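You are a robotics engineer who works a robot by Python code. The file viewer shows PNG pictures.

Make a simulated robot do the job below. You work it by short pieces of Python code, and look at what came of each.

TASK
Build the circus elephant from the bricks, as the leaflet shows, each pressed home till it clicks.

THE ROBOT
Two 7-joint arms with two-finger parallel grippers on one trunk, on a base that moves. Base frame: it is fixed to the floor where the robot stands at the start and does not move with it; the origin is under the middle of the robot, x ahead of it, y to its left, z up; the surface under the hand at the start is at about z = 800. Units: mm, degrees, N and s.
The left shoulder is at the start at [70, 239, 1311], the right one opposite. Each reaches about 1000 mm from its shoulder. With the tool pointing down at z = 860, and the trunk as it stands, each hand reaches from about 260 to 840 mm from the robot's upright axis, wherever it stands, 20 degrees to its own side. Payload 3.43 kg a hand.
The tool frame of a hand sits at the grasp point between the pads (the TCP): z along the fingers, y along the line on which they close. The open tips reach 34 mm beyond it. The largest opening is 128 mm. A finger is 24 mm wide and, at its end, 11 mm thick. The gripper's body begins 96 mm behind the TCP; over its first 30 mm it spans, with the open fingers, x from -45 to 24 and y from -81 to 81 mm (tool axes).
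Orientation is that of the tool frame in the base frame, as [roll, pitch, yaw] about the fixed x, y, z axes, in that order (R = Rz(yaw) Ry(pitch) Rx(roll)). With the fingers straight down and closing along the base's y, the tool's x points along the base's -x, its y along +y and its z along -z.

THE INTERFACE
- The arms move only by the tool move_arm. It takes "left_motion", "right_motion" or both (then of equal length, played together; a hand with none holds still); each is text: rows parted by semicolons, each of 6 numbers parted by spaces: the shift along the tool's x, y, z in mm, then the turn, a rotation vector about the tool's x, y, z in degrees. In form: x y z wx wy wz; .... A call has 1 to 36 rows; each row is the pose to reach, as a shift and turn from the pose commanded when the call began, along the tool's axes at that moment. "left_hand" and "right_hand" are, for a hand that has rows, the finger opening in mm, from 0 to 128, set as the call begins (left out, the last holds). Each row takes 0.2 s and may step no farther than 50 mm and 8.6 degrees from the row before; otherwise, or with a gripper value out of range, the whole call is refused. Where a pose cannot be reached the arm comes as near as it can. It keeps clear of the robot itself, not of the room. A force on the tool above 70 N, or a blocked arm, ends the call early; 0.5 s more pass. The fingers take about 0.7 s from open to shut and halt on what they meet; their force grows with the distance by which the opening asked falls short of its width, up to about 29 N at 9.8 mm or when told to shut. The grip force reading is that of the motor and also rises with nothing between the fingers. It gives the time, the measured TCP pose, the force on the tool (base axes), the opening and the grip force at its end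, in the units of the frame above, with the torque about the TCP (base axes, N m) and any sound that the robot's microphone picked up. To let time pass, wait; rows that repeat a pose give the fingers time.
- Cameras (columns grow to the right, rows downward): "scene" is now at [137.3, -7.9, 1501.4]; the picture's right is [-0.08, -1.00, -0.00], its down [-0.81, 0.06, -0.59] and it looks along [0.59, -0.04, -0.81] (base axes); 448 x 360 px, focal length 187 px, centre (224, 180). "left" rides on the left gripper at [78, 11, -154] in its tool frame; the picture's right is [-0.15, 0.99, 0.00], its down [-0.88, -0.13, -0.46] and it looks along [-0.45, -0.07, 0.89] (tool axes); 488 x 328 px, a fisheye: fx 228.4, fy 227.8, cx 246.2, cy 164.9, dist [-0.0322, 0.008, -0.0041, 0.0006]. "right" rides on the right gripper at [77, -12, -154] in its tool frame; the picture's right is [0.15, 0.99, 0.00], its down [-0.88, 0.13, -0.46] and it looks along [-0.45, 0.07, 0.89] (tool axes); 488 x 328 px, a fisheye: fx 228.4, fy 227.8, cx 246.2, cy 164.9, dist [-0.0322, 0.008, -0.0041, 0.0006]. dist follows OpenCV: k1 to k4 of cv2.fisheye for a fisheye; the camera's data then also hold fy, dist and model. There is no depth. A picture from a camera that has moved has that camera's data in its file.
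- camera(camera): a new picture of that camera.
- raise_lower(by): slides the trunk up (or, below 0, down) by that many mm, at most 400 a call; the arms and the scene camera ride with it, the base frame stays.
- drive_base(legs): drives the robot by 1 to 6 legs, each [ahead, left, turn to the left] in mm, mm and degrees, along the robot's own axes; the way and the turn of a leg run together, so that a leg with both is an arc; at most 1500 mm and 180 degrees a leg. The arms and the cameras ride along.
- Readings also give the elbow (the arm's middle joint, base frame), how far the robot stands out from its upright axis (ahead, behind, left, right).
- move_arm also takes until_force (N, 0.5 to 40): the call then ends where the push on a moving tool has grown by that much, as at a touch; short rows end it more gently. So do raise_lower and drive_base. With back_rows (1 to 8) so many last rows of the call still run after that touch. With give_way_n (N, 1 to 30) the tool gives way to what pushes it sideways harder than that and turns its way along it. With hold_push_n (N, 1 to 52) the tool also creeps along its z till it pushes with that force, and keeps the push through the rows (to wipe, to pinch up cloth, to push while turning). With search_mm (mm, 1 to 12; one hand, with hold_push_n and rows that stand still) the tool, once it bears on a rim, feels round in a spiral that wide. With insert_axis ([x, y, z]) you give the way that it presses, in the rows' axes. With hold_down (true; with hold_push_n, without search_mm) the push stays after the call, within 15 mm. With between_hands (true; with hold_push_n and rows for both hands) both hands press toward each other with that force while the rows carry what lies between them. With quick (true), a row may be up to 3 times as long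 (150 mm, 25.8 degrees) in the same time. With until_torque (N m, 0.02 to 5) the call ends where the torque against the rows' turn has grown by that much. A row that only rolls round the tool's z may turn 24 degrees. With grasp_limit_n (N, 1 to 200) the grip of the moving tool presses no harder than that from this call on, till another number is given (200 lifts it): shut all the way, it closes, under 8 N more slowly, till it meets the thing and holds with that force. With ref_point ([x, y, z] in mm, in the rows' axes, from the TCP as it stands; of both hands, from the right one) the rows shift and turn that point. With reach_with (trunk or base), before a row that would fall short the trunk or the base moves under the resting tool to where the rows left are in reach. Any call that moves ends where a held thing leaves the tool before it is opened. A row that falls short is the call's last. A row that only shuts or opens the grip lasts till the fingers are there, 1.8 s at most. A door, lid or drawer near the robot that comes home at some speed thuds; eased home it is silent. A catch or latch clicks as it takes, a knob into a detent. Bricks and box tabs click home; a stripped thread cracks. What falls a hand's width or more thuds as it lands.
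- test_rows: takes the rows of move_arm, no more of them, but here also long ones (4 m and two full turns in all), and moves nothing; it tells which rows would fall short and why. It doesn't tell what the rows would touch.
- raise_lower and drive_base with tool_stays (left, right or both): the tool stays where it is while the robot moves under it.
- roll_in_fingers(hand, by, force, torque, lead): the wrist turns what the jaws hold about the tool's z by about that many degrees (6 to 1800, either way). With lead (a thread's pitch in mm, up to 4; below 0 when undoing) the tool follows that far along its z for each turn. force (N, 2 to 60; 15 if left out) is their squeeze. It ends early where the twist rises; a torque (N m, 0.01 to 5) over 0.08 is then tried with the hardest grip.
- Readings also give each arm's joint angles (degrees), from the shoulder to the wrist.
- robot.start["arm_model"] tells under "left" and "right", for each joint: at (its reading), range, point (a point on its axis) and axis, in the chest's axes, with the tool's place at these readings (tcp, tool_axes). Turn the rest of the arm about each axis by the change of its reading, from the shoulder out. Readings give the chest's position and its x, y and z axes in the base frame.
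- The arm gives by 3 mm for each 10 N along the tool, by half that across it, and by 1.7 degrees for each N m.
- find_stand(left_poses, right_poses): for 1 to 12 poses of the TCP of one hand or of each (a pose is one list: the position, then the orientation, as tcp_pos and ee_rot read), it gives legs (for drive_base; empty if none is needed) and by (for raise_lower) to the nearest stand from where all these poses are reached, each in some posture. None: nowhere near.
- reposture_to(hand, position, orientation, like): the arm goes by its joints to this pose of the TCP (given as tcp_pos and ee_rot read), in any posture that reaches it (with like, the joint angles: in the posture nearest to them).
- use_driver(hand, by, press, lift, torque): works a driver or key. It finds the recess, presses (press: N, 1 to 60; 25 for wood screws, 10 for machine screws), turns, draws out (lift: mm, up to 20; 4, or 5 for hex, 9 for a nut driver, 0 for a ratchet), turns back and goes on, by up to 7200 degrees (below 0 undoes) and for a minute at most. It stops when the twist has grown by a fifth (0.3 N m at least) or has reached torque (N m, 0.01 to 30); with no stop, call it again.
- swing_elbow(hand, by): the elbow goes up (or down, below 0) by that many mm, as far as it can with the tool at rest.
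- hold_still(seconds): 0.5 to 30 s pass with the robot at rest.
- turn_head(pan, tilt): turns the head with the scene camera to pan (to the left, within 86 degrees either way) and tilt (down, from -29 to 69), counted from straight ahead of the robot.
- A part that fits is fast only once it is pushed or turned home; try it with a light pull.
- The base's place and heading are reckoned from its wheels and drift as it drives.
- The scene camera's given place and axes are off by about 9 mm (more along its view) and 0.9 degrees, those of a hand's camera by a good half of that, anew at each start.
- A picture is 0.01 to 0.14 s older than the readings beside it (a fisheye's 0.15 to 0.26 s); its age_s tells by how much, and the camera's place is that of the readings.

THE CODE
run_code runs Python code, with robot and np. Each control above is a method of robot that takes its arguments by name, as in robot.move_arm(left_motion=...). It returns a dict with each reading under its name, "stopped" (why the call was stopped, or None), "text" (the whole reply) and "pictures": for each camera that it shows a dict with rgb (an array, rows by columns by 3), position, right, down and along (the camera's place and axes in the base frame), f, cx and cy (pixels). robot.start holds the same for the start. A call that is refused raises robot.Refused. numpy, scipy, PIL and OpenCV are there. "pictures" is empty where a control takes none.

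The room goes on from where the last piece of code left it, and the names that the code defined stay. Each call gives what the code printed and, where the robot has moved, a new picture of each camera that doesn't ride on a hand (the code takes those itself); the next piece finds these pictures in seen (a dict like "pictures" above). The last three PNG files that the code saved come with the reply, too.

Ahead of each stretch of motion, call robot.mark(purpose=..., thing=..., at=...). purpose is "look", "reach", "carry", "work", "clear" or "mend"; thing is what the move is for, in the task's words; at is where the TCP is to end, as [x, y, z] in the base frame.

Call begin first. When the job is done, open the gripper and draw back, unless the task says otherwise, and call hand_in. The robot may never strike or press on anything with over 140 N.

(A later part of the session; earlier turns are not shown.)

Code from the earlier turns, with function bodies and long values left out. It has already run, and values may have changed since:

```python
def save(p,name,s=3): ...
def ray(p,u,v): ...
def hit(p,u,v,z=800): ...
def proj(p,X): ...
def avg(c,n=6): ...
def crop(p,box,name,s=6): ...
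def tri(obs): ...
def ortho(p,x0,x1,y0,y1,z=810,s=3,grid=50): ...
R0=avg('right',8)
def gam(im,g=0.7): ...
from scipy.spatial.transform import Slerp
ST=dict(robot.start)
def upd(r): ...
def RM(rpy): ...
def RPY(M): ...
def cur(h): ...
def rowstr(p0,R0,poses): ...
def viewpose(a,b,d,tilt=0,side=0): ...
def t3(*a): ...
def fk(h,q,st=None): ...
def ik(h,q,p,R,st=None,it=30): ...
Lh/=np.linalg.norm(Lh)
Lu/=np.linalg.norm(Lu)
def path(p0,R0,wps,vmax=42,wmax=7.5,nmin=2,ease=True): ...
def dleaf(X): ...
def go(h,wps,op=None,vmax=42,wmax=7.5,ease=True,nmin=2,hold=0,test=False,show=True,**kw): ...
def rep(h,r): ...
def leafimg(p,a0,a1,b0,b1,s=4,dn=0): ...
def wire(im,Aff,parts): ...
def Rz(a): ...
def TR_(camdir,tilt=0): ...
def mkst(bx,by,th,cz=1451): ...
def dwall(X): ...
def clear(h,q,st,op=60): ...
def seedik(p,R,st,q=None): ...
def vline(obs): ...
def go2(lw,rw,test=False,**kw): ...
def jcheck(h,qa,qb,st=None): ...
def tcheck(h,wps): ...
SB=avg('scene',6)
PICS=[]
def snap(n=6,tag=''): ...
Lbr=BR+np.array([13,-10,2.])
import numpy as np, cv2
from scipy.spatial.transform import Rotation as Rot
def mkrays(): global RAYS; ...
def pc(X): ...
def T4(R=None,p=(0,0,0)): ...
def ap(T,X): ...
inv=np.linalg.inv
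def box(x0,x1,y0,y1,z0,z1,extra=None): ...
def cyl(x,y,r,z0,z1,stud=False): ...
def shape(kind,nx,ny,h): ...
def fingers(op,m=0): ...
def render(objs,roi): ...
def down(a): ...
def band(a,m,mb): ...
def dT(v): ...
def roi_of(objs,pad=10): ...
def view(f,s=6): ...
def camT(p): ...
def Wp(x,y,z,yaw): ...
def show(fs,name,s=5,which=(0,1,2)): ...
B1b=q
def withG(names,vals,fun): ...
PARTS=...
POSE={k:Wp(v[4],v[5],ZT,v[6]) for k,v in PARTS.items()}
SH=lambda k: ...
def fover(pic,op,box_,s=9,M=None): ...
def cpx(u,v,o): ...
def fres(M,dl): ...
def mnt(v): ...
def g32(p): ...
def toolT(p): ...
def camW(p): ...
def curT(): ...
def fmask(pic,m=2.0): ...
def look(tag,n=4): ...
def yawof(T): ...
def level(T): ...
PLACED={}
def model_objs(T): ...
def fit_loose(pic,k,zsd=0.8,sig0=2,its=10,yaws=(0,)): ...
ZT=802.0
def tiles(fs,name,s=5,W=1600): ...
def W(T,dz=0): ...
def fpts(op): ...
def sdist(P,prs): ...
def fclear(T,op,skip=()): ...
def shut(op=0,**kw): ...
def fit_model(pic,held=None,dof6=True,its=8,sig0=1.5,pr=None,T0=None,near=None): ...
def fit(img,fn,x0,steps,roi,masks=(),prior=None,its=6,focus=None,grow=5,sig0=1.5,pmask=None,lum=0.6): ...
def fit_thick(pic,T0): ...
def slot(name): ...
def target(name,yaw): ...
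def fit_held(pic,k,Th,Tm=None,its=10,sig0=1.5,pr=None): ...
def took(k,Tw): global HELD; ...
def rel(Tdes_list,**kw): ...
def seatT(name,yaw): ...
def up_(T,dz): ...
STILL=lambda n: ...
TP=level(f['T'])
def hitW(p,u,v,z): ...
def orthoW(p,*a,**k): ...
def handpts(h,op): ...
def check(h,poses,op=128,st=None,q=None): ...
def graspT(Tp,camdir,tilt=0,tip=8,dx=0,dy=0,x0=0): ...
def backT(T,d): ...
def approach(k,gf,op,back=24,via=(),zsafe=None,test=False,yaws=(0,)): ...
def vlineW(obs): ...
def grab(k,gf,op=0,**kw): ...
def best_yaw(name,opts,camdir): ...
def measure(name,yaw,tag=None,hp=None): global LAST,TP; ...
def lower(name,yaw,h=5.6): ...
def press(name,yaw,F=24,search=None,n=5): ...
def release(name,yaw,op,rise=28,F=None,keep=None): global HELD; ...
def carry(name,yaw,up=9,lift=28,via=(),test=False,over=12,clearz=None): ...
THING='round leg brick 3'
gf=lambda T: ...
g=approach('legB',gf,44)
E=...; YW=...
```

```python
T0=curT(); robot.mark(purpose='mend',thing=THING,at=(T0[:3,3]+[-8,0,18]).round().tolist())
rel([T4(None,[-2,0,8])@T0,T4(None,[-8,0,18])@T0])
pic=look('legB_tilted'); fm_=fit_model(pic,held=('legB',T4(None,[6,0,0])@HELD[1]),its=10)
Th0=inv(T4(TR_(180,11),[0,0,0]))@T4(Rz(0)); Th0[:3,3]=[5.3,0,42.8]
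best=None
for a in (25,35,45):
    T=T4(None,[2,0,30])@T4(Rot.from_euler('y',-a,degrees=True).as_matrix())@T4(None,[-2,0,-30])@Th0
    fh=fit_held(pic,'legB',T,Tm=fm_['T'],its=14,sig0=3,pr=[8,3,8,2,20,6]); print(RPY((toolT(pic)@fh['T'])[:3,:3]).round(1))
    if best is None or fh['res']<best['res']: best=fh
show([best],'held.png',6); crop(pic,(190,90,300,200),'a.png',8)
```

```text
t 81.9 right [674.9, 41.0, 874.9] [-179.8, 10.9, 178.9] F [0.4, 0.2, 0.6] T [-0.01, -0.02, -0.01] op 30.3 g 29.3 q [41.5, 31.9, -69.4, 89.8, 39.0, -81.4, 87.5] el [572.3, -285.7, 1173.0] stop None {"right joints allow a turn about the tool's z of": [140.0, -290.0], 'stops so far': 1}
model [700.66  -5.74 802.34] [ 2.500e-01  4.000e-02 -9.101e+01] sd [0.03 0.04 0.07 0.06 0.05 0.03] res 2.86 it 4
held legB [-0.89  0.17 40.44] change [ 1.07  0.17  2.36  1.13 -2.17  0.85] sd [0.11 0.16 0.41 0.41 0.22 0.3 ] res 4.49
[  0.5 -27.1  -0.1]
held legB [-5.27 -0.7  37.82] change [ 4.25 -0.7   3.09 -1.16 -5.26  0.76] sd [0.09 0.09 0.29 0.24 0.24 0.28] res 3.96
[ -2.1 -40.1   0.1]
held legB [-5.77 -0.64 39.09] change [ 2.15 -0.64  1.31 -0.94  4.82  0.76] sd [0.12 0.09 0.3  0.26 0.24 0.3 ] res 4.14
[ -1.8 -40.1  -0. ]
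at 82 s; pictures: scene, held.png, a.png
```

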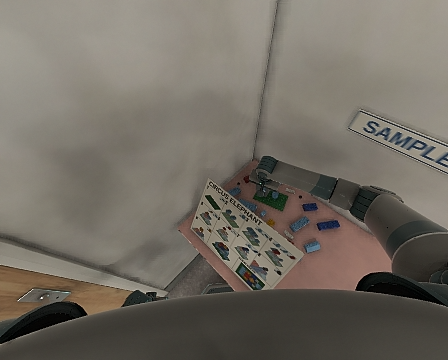

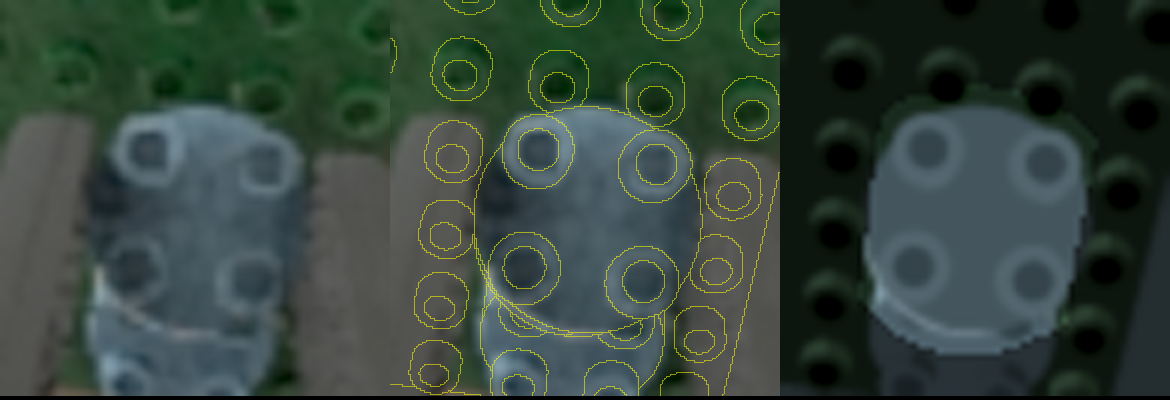

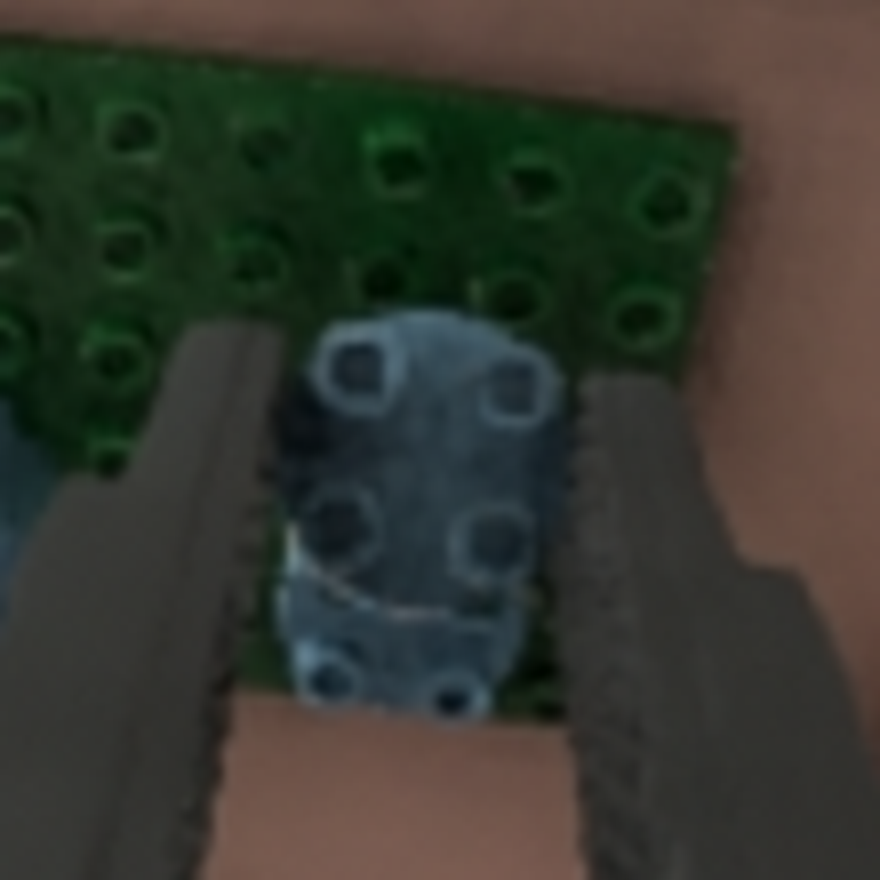

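```python
HELD[1]=best['T']
Rt=TR_(179,-17); Tw=T4(Rt,[0,0,0])@HELD[1]; print('leg lean then',RPY(Tw[:3,:3]).round(1))
low=ap(Tw,[[16*np.cos(a),16*np.sin(a),0] for a in np.linspace(0,6.28,36)])[:,2].min()
Td=T4(Rt,np.array([690,117,ZT])-[Tw[0,3],Tw[1,3],low]); print(Td[:3,3],fclear(Td,44),ap(Td,fpts(30))[:,2].min()-ZT)
T0=curT(); wps=[(T0[:3,3]+[4,25,12],TR_(179,2)),(Td[:3,3]+[0,-8,32],TR_(179,-14)),W(Td,16),W(Td,6)]
ck=check('right',path(*cur('right'),wps),44); print(ck)
if min(ck['leaf'])>10 and min(ck['wall'])>8:
    robot.mark(purpose='mend',thing=THING,at=Td[:3,3].round().tolist())
    go('right',wps,vmax=25)
    r=rel([up_(Td,2),up_(Td,-1),up_(Td,-4),up_(Td,-7)],until_force=3); print(curT()[:3,3]-Td[:3,3])
    pic=look('legB_down'); crop(pic,(170,70,320,220),'a.png',6)
```

```text
leg lean then [ -1.3 -12.3  -0.2]
[696.03487007 117.59455679 843.12564579] {'plate': 8.2, 'head': 8.2, 'e2': 19.9, 'm_legC': 21.9} 5.1028236298564025
{'leaf': [75.0, 118.0, 119.0, 122.0], 'wall': [20.0, 52.0, 52.0, 132.0], 'short': np.float64(0.0), 'q': [51.0, 12.0, -63.0, 39.0, 68.0, -81.0, 53.0], 'el': [566.0, -127.0, 1201.0]}
t 84.5 right [694.1, 117.1, 848.9] [180.0, -16.8, 179.0] F [-0.4, 0.4, -0.4] T [-0.04, 0.0, 0.01] op 30.3 g 29.2 q [50.3, 13.8, -61.7, 43.7, 66.0, -82.3, 55.4] el [568.0, -139.4, 1194.5] stop None {"right joints allow a turn about the tool's z of": [120.0, -230.0], 'stops so far': 1}
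t 85.7 right [696.6, 118.1, 845.8] [-180.0, -17.0, 178.8] F [0.4, 0.9, 0.1] T [-0.01, 0.01, 0.01] op 30.3 g 28.6 q [50.5, 12.9, -61.6, 41.5, 65.9, -81.9, 54.2] el [565.4, -128.9, 1197.2] stop stopped in row 4 (right hand): the force on the tool changed by as much as was asked; the commanded pose now lies on the row's line, as far along as the tool got {"right joints allow a turn about the tool's z of": [120.0, -220.0], 'stops so far': 1, 'stopped in row 4 (right hand)': "the force on the tool changed by as much as was asked; the commanded pose now lies on the row's line, as far along as the tool got"}
[0.56512993 0.50544321 2.67435421]
at 86 s; pictures: scene, a.png
```

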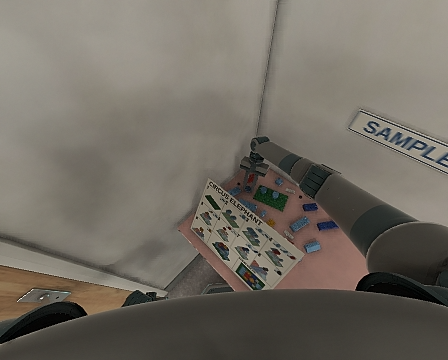

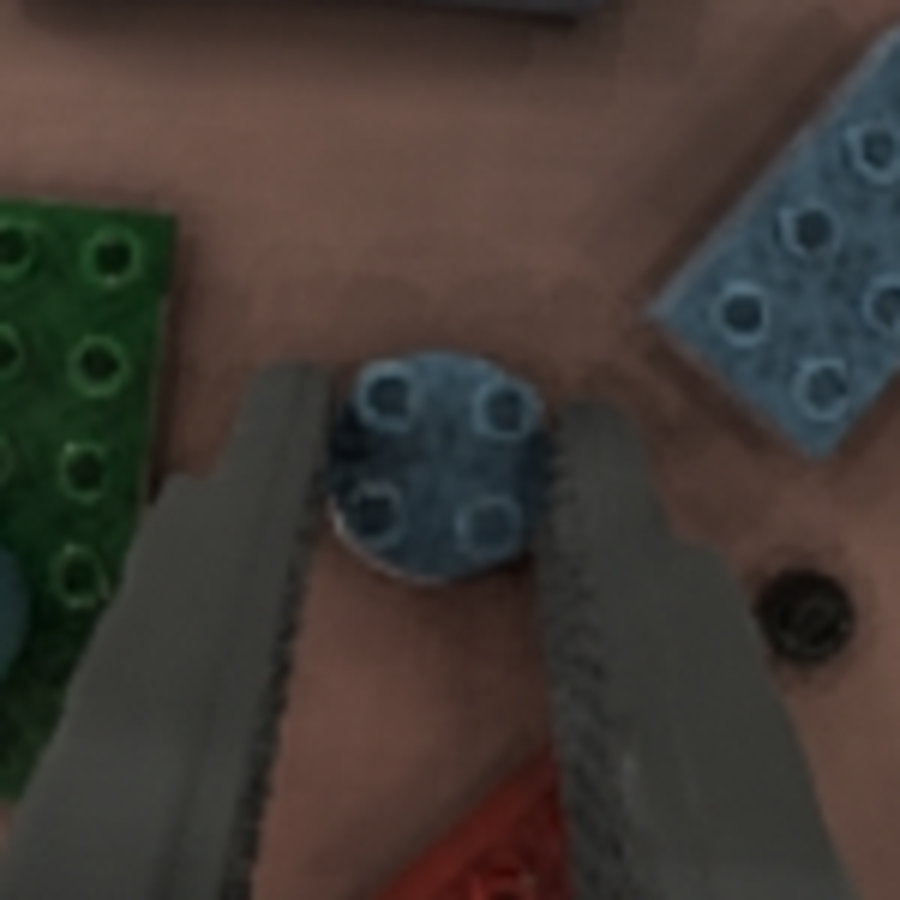

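```python
T0=curT(); POSE['legB']=level(T0@HELD[1]); POSE['legB'][2,3]=ZT; POSE['legB'][0,3]+=1; HELD=None
gf=lambda T:graspT(T,180+yawof(T),0,tip=7)
Tg=gf(POSE['legB']); robot.mark(purpose='mend',thing=THING,at=Tg[:3,3].round().tolist())
ps=[W(T0),W(T0)]+path(T0[:3,3],T0[:3,:3],[W(Tg,10)],wmax=6)
r=upd(robot.move_arm(right_motion=rowstr(T0[:3,3],T0[:3,:3],ps),right_hand=43)); rep('right',r)
pic=look('legB_again'); g=fit_loose(pic,'legB',zsd=.7); POSE['legB']=g['T']; show([g],'c.png',6); print(fclear(gf(POSE['legB']),43))
```

```text
t 88.2 right [692.5, 116.6, 852.7] [179.9, -0.5, 179.5] F [-0.4, -0.1, -0.4] T [0.0, -0.01, 0.0] op 43.4 g 0.2 q [46.7, 19.7, -66.6, 65.3, 51.3, -78.5, 73.0] el [573.8, -189.3, 1175.8] stop None {"right joints allow a turn about the tool's z of": [140.0, -250.0], 'stops so far': 1}
legB [686.8 117.7 801.2] yaw 0.5 moved [-4.5  0.  -0.8] sd [0.13 0.05 0.32 0.34] res 2.69
{'head': 7.3, 'legB': 7.5, 'plate': 8.3, 'e2': 20.5}
at 89 s; pictures: scene, c.png
```

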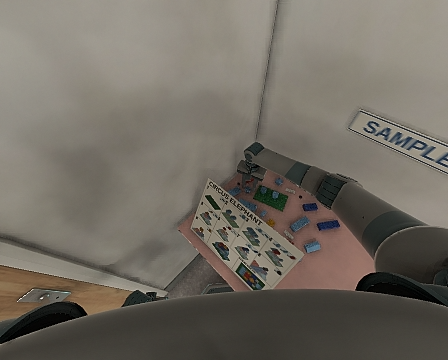

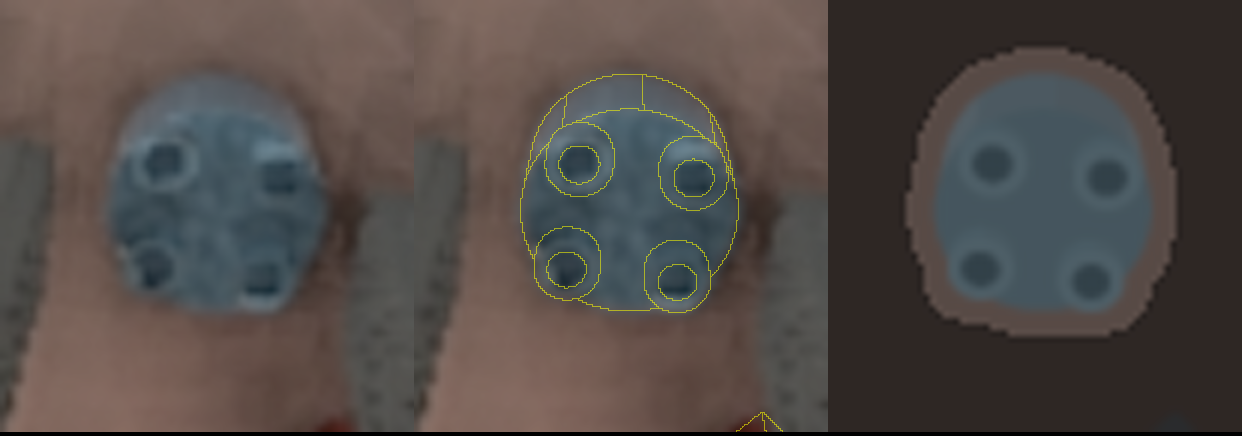

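```python
def carry(name,yaw,up=9,side=(0,0),via=(),test=False,over=12,clearz=None,lift=27):
    Tt=T4(None,TP[:3,:3]@[side[0],side[1],0])@TP@target(name,yaw)@inv(HELD[1]); T0=curT(); k=HELD[0]
    top=max([6.4+4.6]+[M[2,3]+PARTS[o][3]*6.4+4.6 for o,M in PLACED.items()]) if clearz is None else clearz
    zb=ZT+max(top,23.8)+11   # underside height while travelling
    hz=(T0@HELD[1])[2,3]; zt=max(T0[2,3]+zb-hz,Tt[2,3]+up+over); d=Tt[:3,3]-T0[:3,3]; d[2]=0; L=np.linalg.norm(d)
    sl=Slerp([0,1],Rot.from_matrix([T0[:3,:3],Tt[:3,:3]])); e=min(0.15,14/L)
    A=(T0[:3,3]+[0,0,min(lift,(zt-T0[2,3])*0.75)],T0[:3,:3]); B=(np.r_[Tt[:2,3],zt-3],Tt[:3,:3])
    ps=path(*cur('right'),[A],vmax=16,ease=False)
    ps+=path(*A,[(np.r_[(T0[:3,3]+d*2*e)[:2],zt+2],sl(1.5*e).as_matrix())]+list(via)+[(np.r_[(T0[:3,3]+d*(1-e))[:2],zt+2],sl(1-e/3).as_matrix()),B],vmax=34,nmin=4)
    ps+=path(*B,[W(Tt,up)],vmax=11,nmin=3); op=ST['right_opening']; ck=check('right',ps,op)
    a,b,h=PARTS[k][1]*8,PARTS[k][2]*8,PARTS[k][3]*6.4
    bp=np.array([[x,y,0] for x in np.linspace(-a,a,9) for y in np.linspace(-b,b,9) if PARTS[k][0]!='round' or np.hypot(x,y)<=a+.1]); mc=(None,99)
    Tl=[T0,T0]+[T4(R,p) for p,R in ps]
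    for i in range(2,len(Tl)):
        for w in ((0,0,1),(0,.5,.5),(.25,.45,.3)):   # also the corners that the arm cuts
            T=Tl[i-1 if w[2]<1 else i].copy(); T[:3,3]=sum(w[j]*Tl[i-2+j][:3,3] for j in range(3))
            if np.linalg.norm((T-T0)[:2,3])<1: continue
            P_=np.r_[ap(T@HELD[1],bp),ap(T,fpts(op)[::3])]
            for o,To in list(POSE.items())+[(o,TP@M) for o,M in PLACED.items()]:
                if np.linalg.norm(To[:2,3]-T[:2,3])>160: continue
                dd=sdist(ap(inv(To),P_),SH(o)).min()
                if dd<mc[1]: mc=(o,round(float(dd),1))
    rows=rowstr(*cur('right'),ps); tx=robot.test_rows(right_motion=rows)['text']; print('carry',len(ps),mc,ck)
    if test or not tx.startswith('every') or mc[1]<2.5 or min(ck['leaf'])<10 or min(ck['wall'])<4: print('NOT MOVED',tx); return None
    robot.mark(purpose='carry',thing=THING,at=Tt[:3,3].round().tolist())
    r=upd(robot.move_arm(right_motion=rows)); rep('right',r); return r
def rep(h,r):
    known=set(robot.start.keys())
    print('t',r['time_s'],r[h+'_tcp_pos'],r[h+'_ee_rot'],'F',r[h+'_wrist_force'],'op',r[h+'_opening'],'g',r[h+'_grip_force'],'q',np.round(r[h+'_joint angles']).astype(int).tolist(),'STOP '+r['stopped'][:110] if r['stopped'] else '',{k:v for k,v in r.items() if k not in known and not k.startswith(('left_mean','stop','right joints'))} or '')
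if grab('legB',gf):
    YW=best_yaw('leg1',(0,90,180,270),180)
    if carry('leg1',YW,side=(0,-4)): E=measure('leg1',YW)
```

```text
t 89.9 [686.4, 118.3, 841.8] [-179.8, 0.1, -179.3] F [-0.7, 0.4, -0.4] op 43.4 g 0.1 q [46, 19, -67, 65, 50, -77, 73]  
t 90.5 [686.2, 118.3, 841.6] [-179.7, 0.1, -179.3] F [0.1, -0.2, -0.5] op 30.2 g 29.3 q [46, 19, -67, 65, 50, -78, 73]  {'right_mean force': [-0.14, -0.11, 0.14]}
in hand [-0.51  0.   40.41]
slot yaw 90 camdir 179.0 fingers {'plate': 1.7, 'm_legC': 14.7, 'm_legA': 18.6, 'bodyL': 57.3}
carry 10 ('legC', 4.3) {'leaf': [87.0, 132.0, 125.0, 117.0], 'wall': [32.0, 72.0, 72.0, 130.0], 'short': np.float64(0.0), 'q': [43.0, 29.0, -66.0, 77.0, 51.0, -79.0, 76.0], 'el': [570.0, -263.0, 1176.0]}
t 93.1 [681.7, 43.6, 856.3] [-180.0, 0.4, 178.9] F [-0.3, -0.7, -0.2] op 30.2 g 29.3 q [42, 30, -66, 79, 50, -80, 77]  
model [700.33  -5.29 802.06] [  0.23   0.25 -91.02] sd [0.02 0.03 0.06 0.05 0.04 0.02] res 2.81 it 5
held legB [ 0.57 -0.18 39.47] change [-1.08 -0.18  0.94  0.17  0.16  0.51] sd [0.13 0.08 0.34 0.27 0.29 0.45] res 3.49
part in its slot frame [-3.83  0.54  8.24] [0.22 0.09 0.19]
at 94 s; pictures: scene, model.png, held.png
```

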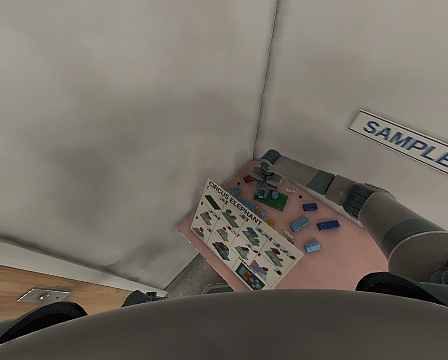

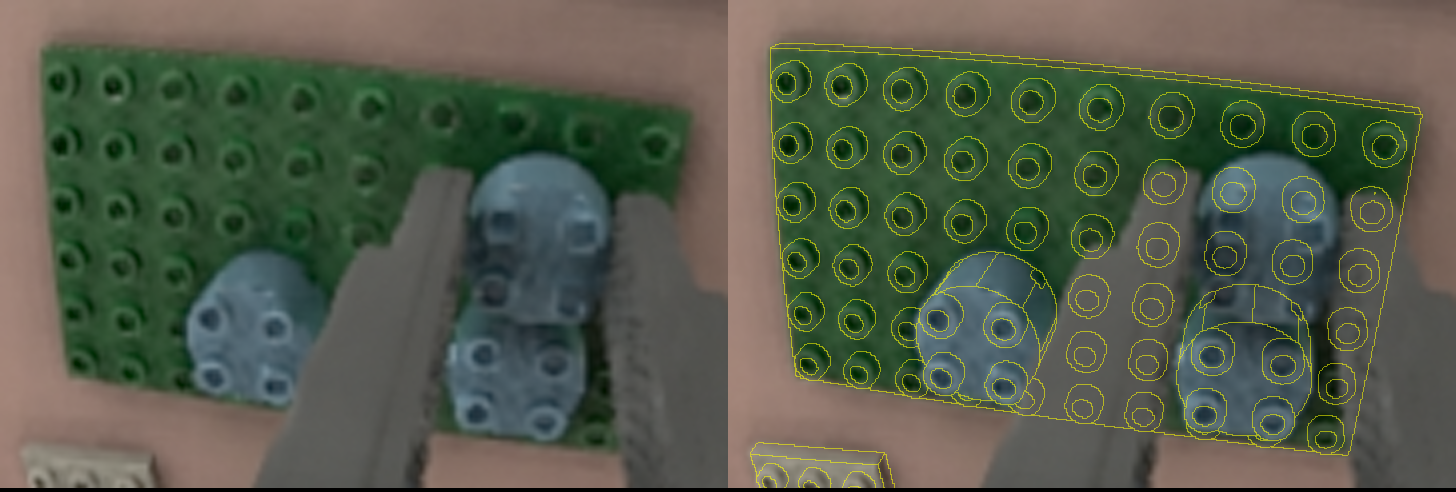

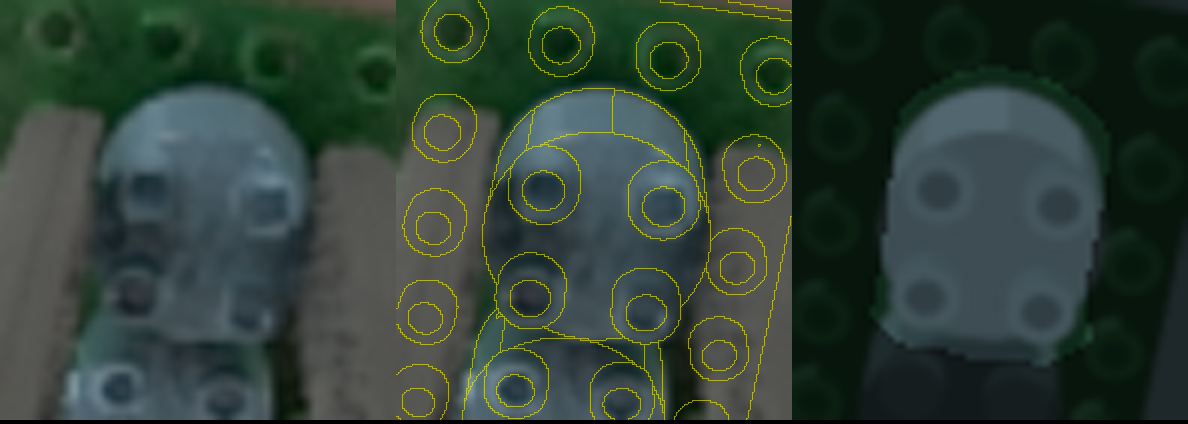

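```python
def seat(name,yaw,F=24,tol=0.8,h=5.6,tries=2,hp=None,n=5):
    for i in range(tries):
        lower(name,yaw,h); E=measure(name,yaw,hp=hp)
        L=max(PARTS[HELD[0]][1:3])*8-8; err=np.hypot(*E[:2,3])+abs(np.radians(yawof(E)))*L*0.7
        if err<tol+0.2*i: return press(name,yaw,F,n=n)
    print('not lined up'); return {}
r=seat('leg1',YW)
if r.get('heard')=='click': release('leg1',YW,44,rise=30)
```

```text
t 94.2 [684.6, 42.8, 854.6] [-180.0, 0.4, 178.9] F [0.1, -1.0, 0.3] op 30.2 g 29.3 q [42, 30, -66, 78, 51, -79, 76]  
model [699.58  -6.19 802.25] [  0.25   0.17 -91.05] sd [0.02 0.03 0.05 0.05 0.04 0.02] res 2.93 it 4
held legB [ 0.76 -0.14 38.92] change [-0.2   0.05  0.55  0.31 -0.06  0.26] sd [0.14 0.08 0.34 0.27 0.27 0.42] res 3.51
part in its slot frame [-0.4   0.61  6.64] [0.6  0.04 0.48]
t 96.2 [685.4, 44.7, 848.0] [-180.0, 0.5, 178.9] F [-4.4, -4.5, 24.0] op 30.2 g 28.7 q [42, 29, -66, 76, 50, -78, 76]  {'right_mean force': [-1.82, -2.67, 14.0], 'heard': 'click'}
from seat [0.48 2.5  0.34]
t 96.8 [685.6, 45.0, 848.0] [-180.0, 0.5, 178.9] F [-0.7, -0.7, 5.3] op 30.2 g 29.1 q [42, 29, -66, 77, 50, -78, 76]  
t 99.0 [686.0, 44.0, 876.5] [-180.0, 0.4, 178.9] F [-0.1, 0.6, 0.2] op 43.9 g 0.1 q [43, 30, -65, 81, 51, -82, 78]
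at 99 s; pictures: scene, model.png, held.png
```

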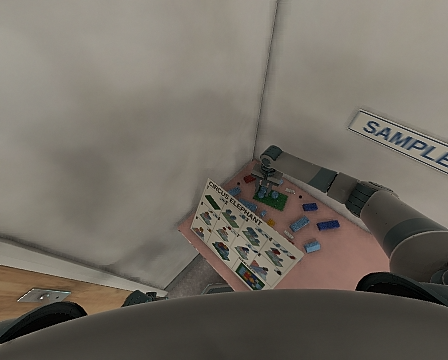

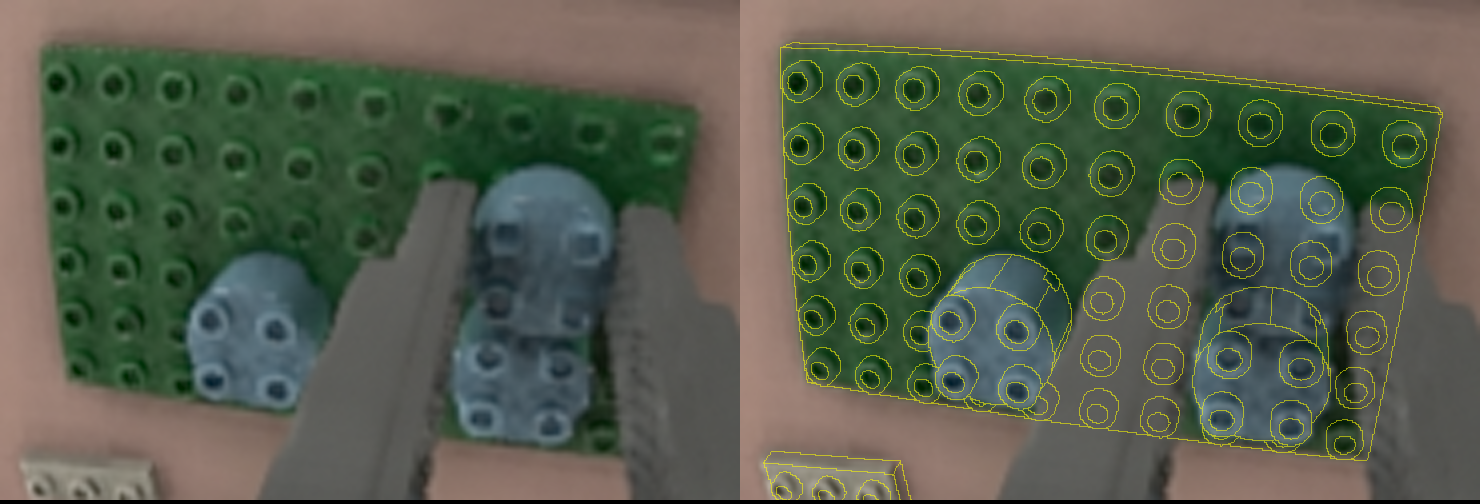

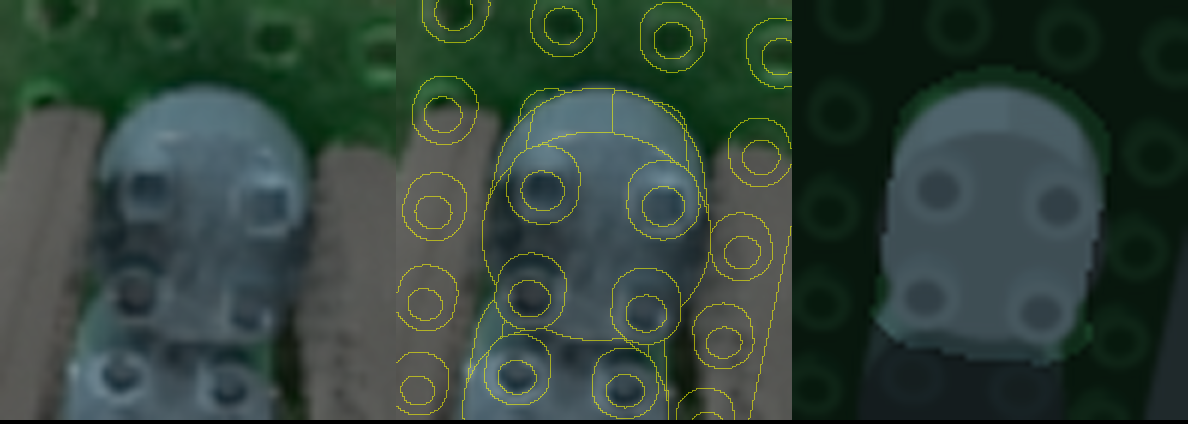

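```python
R0['tcp']=np.array(robot.start['right_tcp_pos']); R0['R']=RM(robot.start['right_ee_rot']); R0['op']=128.1
keep={k:POSE[k].copy() for k in POSE}
POSE['bodyR']=T4(None,[-6,3,0])@POSE['bodyR']; g=fit_loose(R0,'bodyR',zsd=3,sig0=3); D=keep['bodyR']@inv(g['T']); POSE['bodyR']=keep['bodyR']; print(D[:3,3],yawof(D))
Tt=D@toolT(R0); R0['tcp'],R0['R']=Tt[:3,3],Tt[:3,:3]
fs=[]
for k,(u,v) in dict(legD=(823,346),red2=(897,419),rump=(717,457)).items():
    c=hitW(R0,u/3,v/3,ZT+14); POSE[k][:2,3]=c[:2]; g=fit_loose(R0,k,zsd=.5,sig0=2,yaws=(0,30,60) if k=='legD' else (0,)); POSE[k]=g['T']; fs.append(g)
for k in ('brow','w2'):
    g=fit_loose(B1b,k,zsd=.5,sig0=3); POSE[k]=g['T']; fs.append(g)
tiles(fs,'a.png',7)
def rayW(p,u,v): T=camW(p); return T[:3,3],T[:3,:3]@RAYS[v,u].astype(float)
def triW(obs):
    A=np.zeros((3,3)); b=np.zeros(3)
    for o,d in obs: M=np.eye(3)-np.outer(d,d); A+=M; b+=M@o
    return np.linalg.solve(A,b)
print('stand corner',hitW(R0,878/3,294/3,ZT+3),hitW(B1b,1361/3,343/3,ZT+3),'TR',triW([rayW(R0,1238,378),(SB['position'],ray(SB,200+832/8-.5,140+912/8-.5))]),'model TR',Lbr+264*Lu)
```

```text
bodyR [ 616.2 -170.6  805. ] yaw -32.4 moved [ 3.6 -0.   3.1] sd [0.22 0.25 0.43 0.15] res 2.83
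[ 3.76718951  1.86365461 -3.07750665] -0.4526927051477917
legD [ 467.8 -201.7  801.8] yaw 82.7 moved [-0.1 -0.6  3. ] sd [0.14 0.1  0.4  1.06] res 3.45
red2 [ 502.7 -154.4  801.9] yaw -5.0 moved [ 0.5 -1.7  2.8] sd [0.17 0.15 0.41 0.38] res 2.82
rump [ 539.9 -248.9  802.2] yaw -137.3 moved [ 1.2 -1.2 -0. ] sd [0.13 0.13 0.35 0.16] res 2.65
brow [512.7 -97.5 802.5] yaw 67.4 moved [-2.6  0.8  3. ] sd [0.09 0.16 0.4  0.38] res 2.6
w2 [ 549.1 -144.   802.2] yaw 68.5 moved [0.  0.  0.5] sd [0.05 0.07 0.32 0.16] res 3.37
stand corner [ 437.01069686 -174.95269145  805.        ] [556.62986575 222.56803068 805.        ] TR [ 408.27573446 -161.05731384 1067.59617064] model TR [ 406.04535027 -186.14014915 1073.43250778]
at 99 s; pictures: a.png
```

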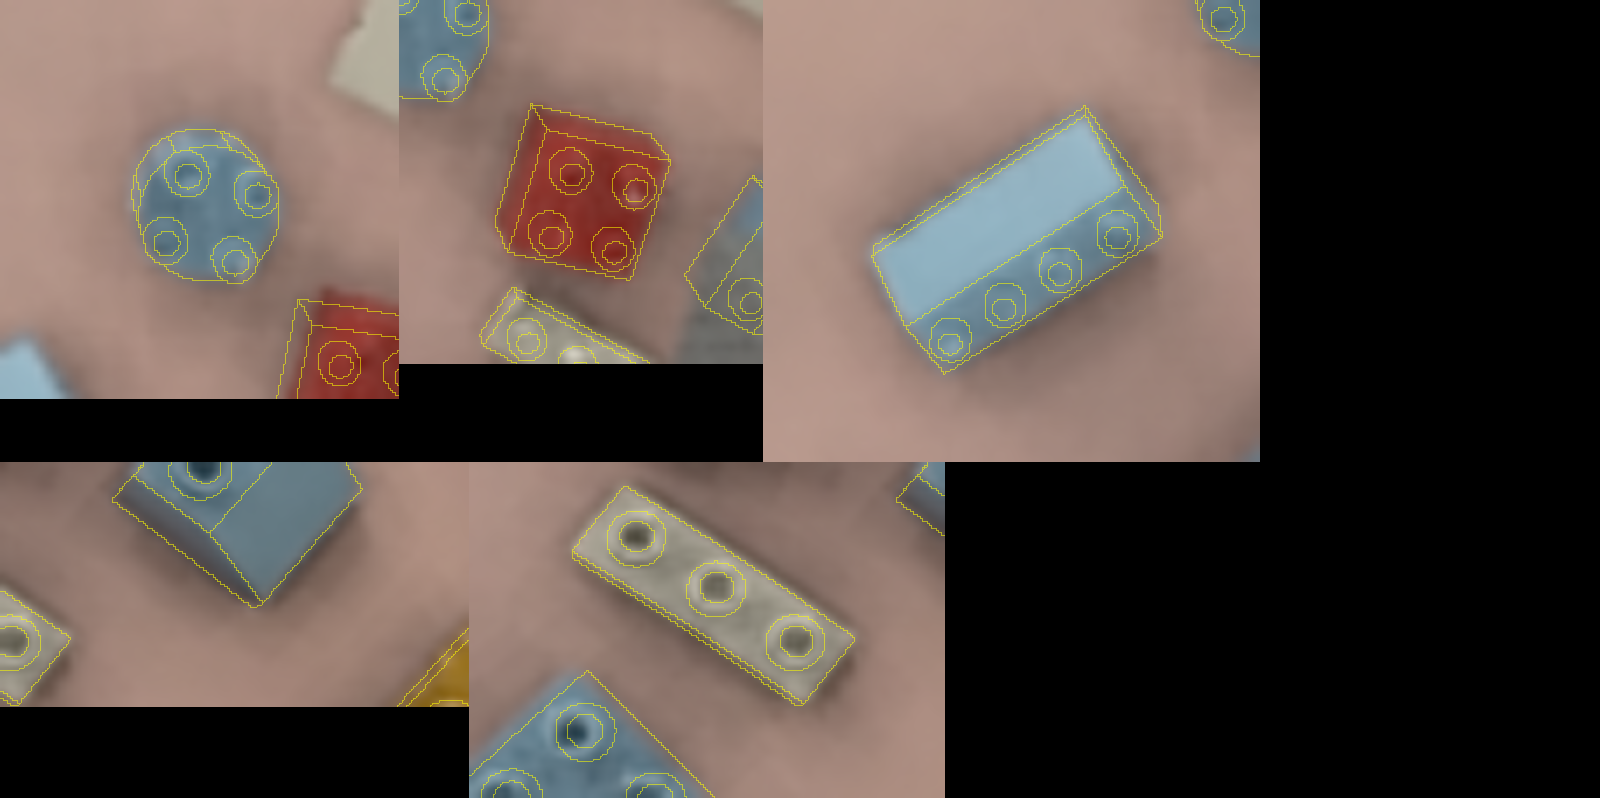

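```python
Lbr=np.array([410,-167,1071.])-264*Lu; print(Lbr+264*Lu+410*Lh)
THING='round leg brick 4'
gf=lambda T:graspT(T,180+yawof(T),8,tip=8,x0=1)
g=approach('legD',gf,44,zsafe=895); save(PICS[-1],'a.png')
if g and g['res']<4.5:
    for k in ('red2','brow','w2','rump'): 
        try: POSE[k]=fit_loose(PICS[-1],k,zsd=.5)['T']
        except Exception as e: print(k,'not seen')
```

```text
[ 520.69586232  227.74381127 1075.87334894]
grasp [ 467.3 -205.4  845.2] {'legD': 8.0, 'rump': 16.8, 'red2': 22.5, 'w2': 42.5} on the way ('legD', 14.0) {'leaf': [9.0, 30.0, 34.0, 157.0], 'wall': [114.0, 140.0, 118.0, 98.0], 'short': np.float64(0.0), 'q': [25.0, 64.0, -87.0, 123.0, 28.0, -55.0, 23.0], 'el': [516.0, -520.0, 1258.0]}
NOT MOVED every row is in reach
at 99 s; pictures: scene, a.png
```

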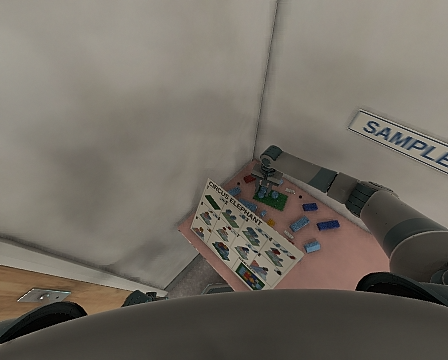

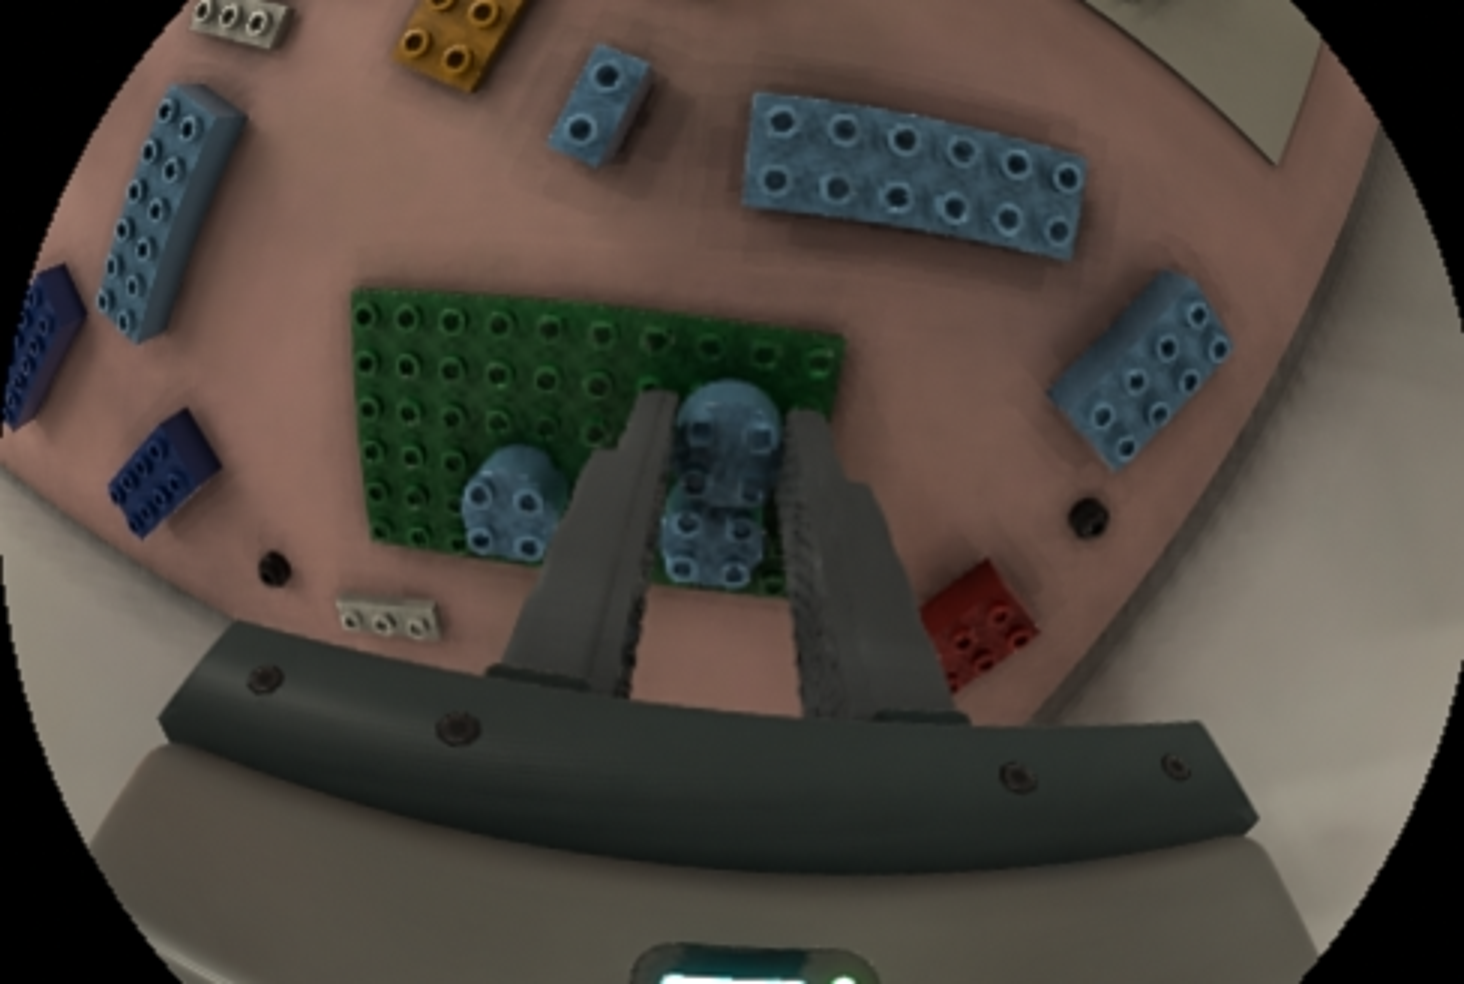

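```python
gf=lambda T:graspT(T,180+yawof(T),14,tip=7.5,x0=3)
Th=backT(gf(POSE['legD']),24)
via=[(np.array([640,-40,890.]),TR_(212,5)),(np.array([560,-170,888.]),TR_(250,12)),(Th[:3,3]+[22,-6,12],Th[:3,:3])]
g=approach('legD',gf,44,via=via)
if g and g['res']<4.5:
    save(PICS[-1],'a.png')
    for k in ('red2','brow','w2','rump'): 
        try: POSE[k]=fit_loose(PICS[-1],k,zsd=.5)['T']
        except Exception as e: print(k,'not seen')
```

```text
grasp [ 467.1 -206.9  845.2] {'legD': 8.0, 'rump': 17.3, 'red2': 20.8, 'w2': 41.4} on the way ('m_legB', 13.0) {'leaf': [32.0, 51.0, 54.0, 157.0], 'wall': [114.0, 138.0, 115.0, 95.0], 'short': np.float64(0.0), 'q': [21.0, 67.0, -85.0, 122.0, 24.0, -47.0, 24.0], 'el': [505.0, -537.0, 1268.0]}
t 102.4 [466.9, -211.7, 867.7] [179.8, 14.1, -97.4] F [0.0, 0.2, 0.0] op 43.9 g 0.1 q [22, 70, -85, 127, 24, -48, 25]  
legD [ 468.8 -202.9  800.3] yaw 84.5 moved [ 1.  -1.2 -1.5] sd [0.19 0.05 0.29 0.31] res 3.54
red2 [ 504.9 -156.9  801.7] yaw -5.5 moved [ 2.2 -2.5 -0.3] sd [0.08 0.33 0.36 0.32] res 3.52
brow [513.7 -98.6 802.2] yaw 70.2 moved [ 1.  -1.  -0.3] sd [0.36 0.19 0.32 0.74] res 2.49
w2 not seen
rump [ 541.4 -250.7  800.9] yaw -137.7 moved [ 1.5 -1.8 -1.3] sd [0.06 0.02 0.09 0.05] res 2.94
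at 103 s; pictures: scene, c.png, a.png
```

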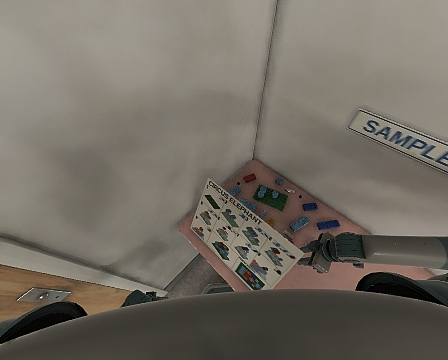

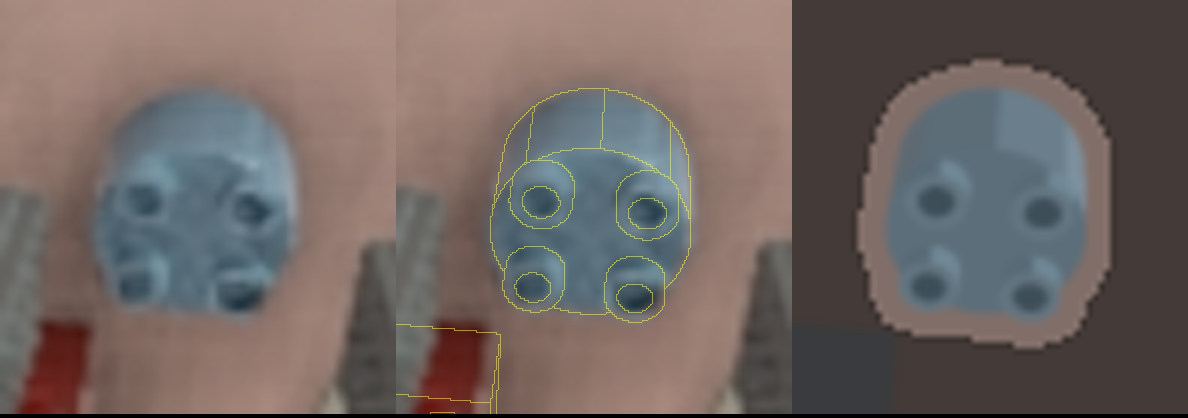

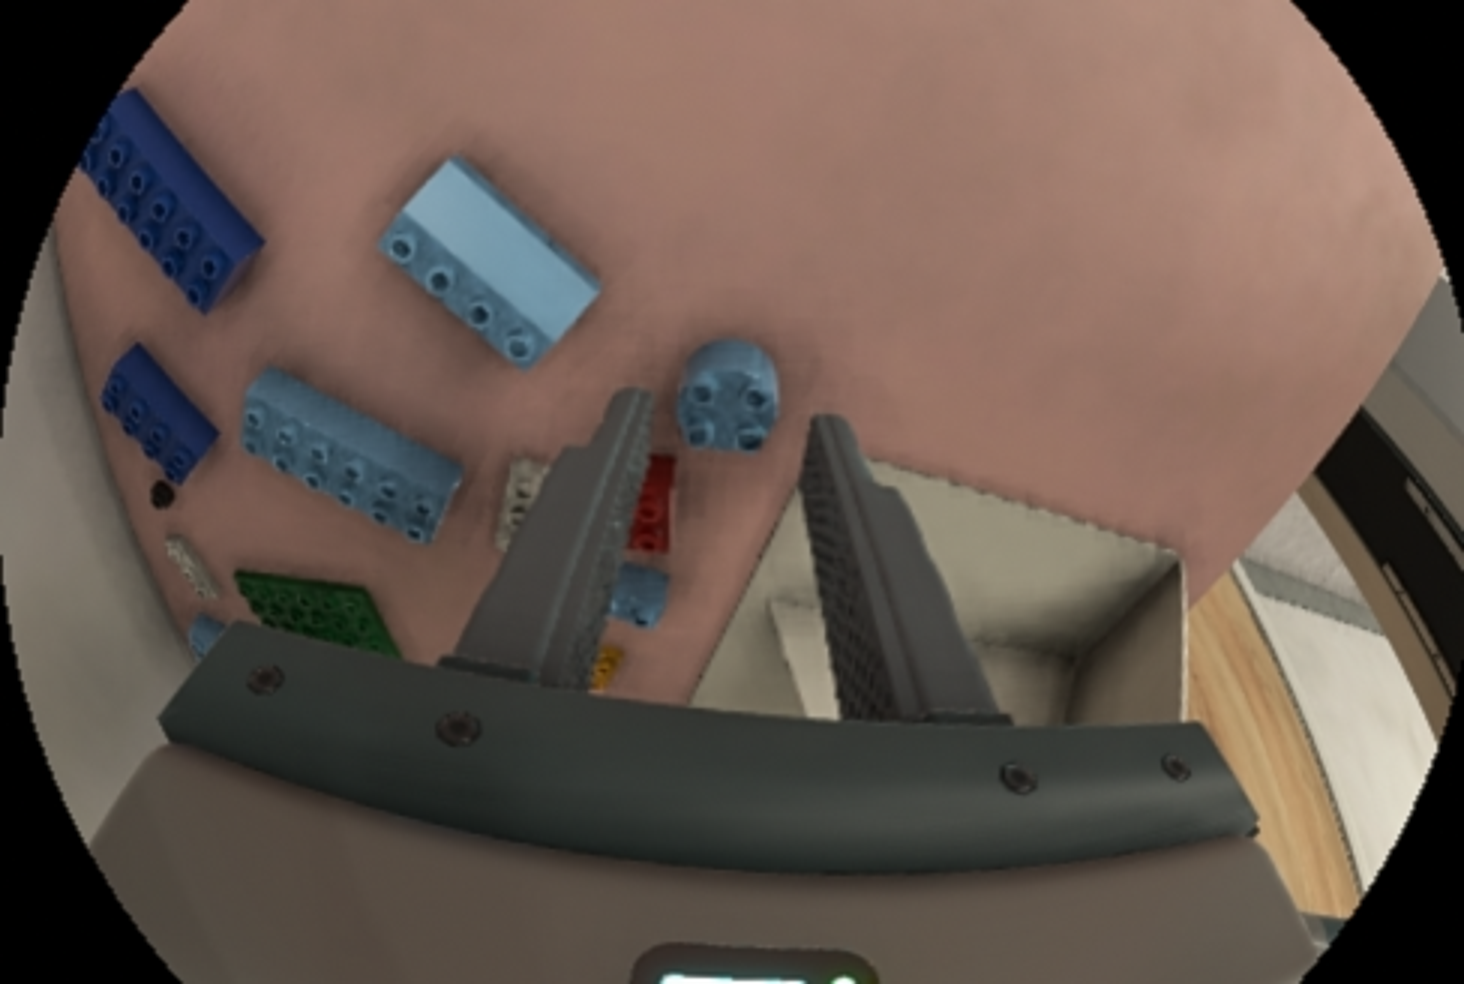

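```python
import inspect
def carry(name,yaw,up=9,side=(0,0),via=(),test=False,over=12,clearz=None,lift=27,tol=2.5):
    Tt=T4(None,TP[:3,:3]@[side[0],side[1],0])@TP@target(name,yaw)@inv(HELD[1]); T0=curT(); k=HELD[0]
    top=max([6.4+4.6]+[M[2,3]+PARTS[o][3]*6.4+4.6 for o,M in PLACED.items()]) if clearz is None else clearz
    zb=ZT+max(top,23.8)+11   # underside height while travelling
    hz=(T0@HELD[1])[2,3]; zt=max(T0[2,3]+zb-hz,Tt[2,3]+up+over); d=Tt[:3,3]-T0[:3,3]; d[2]=0; L=np.linalg.norm(d)
    sl=Slerp([0,1],Rot.from_matrix([T0[:3,:3],Tt[:3,:3]])); e=min(0.15,14/L)
    A=(T0[:3,3]+[0,0,min(lift,(zt-T0[2,3])*0.75)],T0[:3,:3]); B=(np.r_[Tt[:2,3],zt-3],Tt[:3,:3])
    ps=path(*cur('right'),[A],vmax=16,ease=False)
    mid=[(np.array([v[0],v[1],zt+2]),sl(v[2]).as_matrix()) for v in via] or [(np.r_[(T0[:3,3]+d*2*e)[:2],zt+2],sl(1.5*e).as_matrix())]
    d2=Tt[:2,3]-mid[-1][0][:2]; d2*=min(0.4,14/np.linalg.norm(d2))
    ps+=path(*A,mid+[(np.r_[Tt[:2,3]-d2,zt+2],sl(1-e/3).as_matrix()),B],vmax=34,nmin=4)
    ps+=path(*B,[W(Tt,up)],vmax=11,nmin=3); op=ST['right_opening']; ck=check('right',ps,op)
    a,b,h=PARTS[k][1]*8,PARTS[k][2]*8,PARTS[k][3]*6.4
    bp=np.array([[x,y,0] for x in np.linspace(-a,a,9) for y in np.linspace(-b,b,9) if PARTS[k][0]!='round' or np.hypot(x,y)<=a+.1]); mc=(None,99)
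    Tl=[T0,T0]+[T4(R,p) for p,R in ps]
    for i in range(2,len(Tl)):
        for w in ((0,0,1),(0,.5,.5),(.25,.45,.3)):   # also the corners that the arm cuts
            T=Tl[i-1 if w[2]<1 else i].copy(); T[:3,3]=sum(w[j]*Tl[i-2+j][:3,3] for j in range(3))
            if np.linalg.norm((T-T0)[:2,3])<1: continue
            P_=np.r_[ap(T@HELD[1],bp),ap(T,fpts(op)[::3])]
            for o,To in list(POSE.items())+[(o,TP@M) for o,M in PLACED.items()]:
                if np.linalg.norm(To[:2,3]-T[:2,3])>160: continue
                dd=sdist(ap(inv(To),P_),SH(o)).min()
                if dd<mc[1]: mc=(o,round(float(dd),1))
    rows=rowstr(*cur('right'),ps); tx=robot.test_rows(right_motion=rows)['text']; print('carry',len(ps),mc,ck)
    if test or not tx.startswith('every') or mc[1]<tol or min(ck['leaf'])<12 or min(ck['wall'])<4: print('NOT MOVED',tx); return None
    robot.mark(purpose='carry',thing=THING,at=Tt[:3,3].round().tolist())
    r=upd(robot.move_arm(right_motion=rows)); rep('right',r); return r
def took(k,Tw):
    global HELD,HELD0
    Th=inv(curT())@Tw; Th[1,3]=0; POSE.pop(k); HELD=[k,Th]; HELD0=Th.copy(); return Th
def measure(name,yaw,tag=None,hp=None):
    global TP,LAST
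    pic=look(tag or name); fm_=fit_model(pic,held=HELD,its=12,sig0=2); fh=fit_held(pic,HELD[0],HELD0,Tm=fm_['T'],pr=hp or [3,3,.5,.6,.6,5]); HELD[1]=fh['T']
    E=inv(fm_['T']@target(name,yaw))@toolT(pic)@fh['T']; print('part in its slot frame',E[:3,3].round(2),RPY(E[:3,:3]).round(2))
    TP=level(fm_['T']); LAST=(pic,fm_,fh,E); show([fm_],'model.png',4,(0,1)); show([fh],'held.png',min(6,int(1600/3/(fh['roi'][2]-fh['roi'][0])))); return E
if grab('legD',gf):
    YW=best_yaw('leg3',(0,90,180,270),180)
    if carry('leg3',YW,side=(0,-4),via=[(510,-200,0.05),(600,-140,0.45)]): E=measure('leg3',YW)
```

```text
t 103.9 [467.1, -208.8, 845.6] [179.9, 13.8, -95.5] F [0.2, 0.5, -0.4] op 43.9 g 0.0 q [22, 67, -86, 123, 24, -47, 23]  
t 104.7 [467.6, -208.2, 845.0] [179.9, 13.8, -95.5] F [-0.4, -0.1, -0.2] op 29.8 g 28.9 q [22, 67, -86, 122, 24, -47, 23]  {'right_mean force': [0.0, 0.28, 0.22]}
in hand [ 5.38  0.   44.66]
slot yaw 90 camdir 179.0 fingers {'plate': 4.1, 'm_legA': 13.0, 'm_legB': 13.5, 'm_legC': 19.5}
carry 20 ('legA', 4.4) {'leaf': [26.0, 48.0, 57.0, 168.0], 'wall': [131.0, 161.0, 121.0, 101.0], 'short': np.float64(0.0), 'q': [34.0, 38.0, -65.0, 95.0, 34.0, -80.0, 86.0], 'el': [550.0, -344.0, 1165.0]}
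t 109.2 [672.2, -22.7, 862.9] [179.9, 13.9, 178.8] F [-0.1, -0.2, -0.4] op 29.8 g 29.2 q [33, 38, -63, 96, 33, -81, 86]  
model [699.78  -3.96 802.15] [  0.52   0.12 -91.12] sd [0.02 0.04 0.05 0.07 0.05 0.03] res 2.63 it 4
held legD [ 5.14 -0.18 43.39] change [-0.06 -0.18  1.29  0.41  0.2   1.29] sd [0.16 0.08 0.26 0.27 0.29 0.37] res 3.98
part in its slot frame [-5.72 -3.36 10.94] [0.3  0.61 1.21]
at 110 s; pictures: scene, model.png, held.png
```

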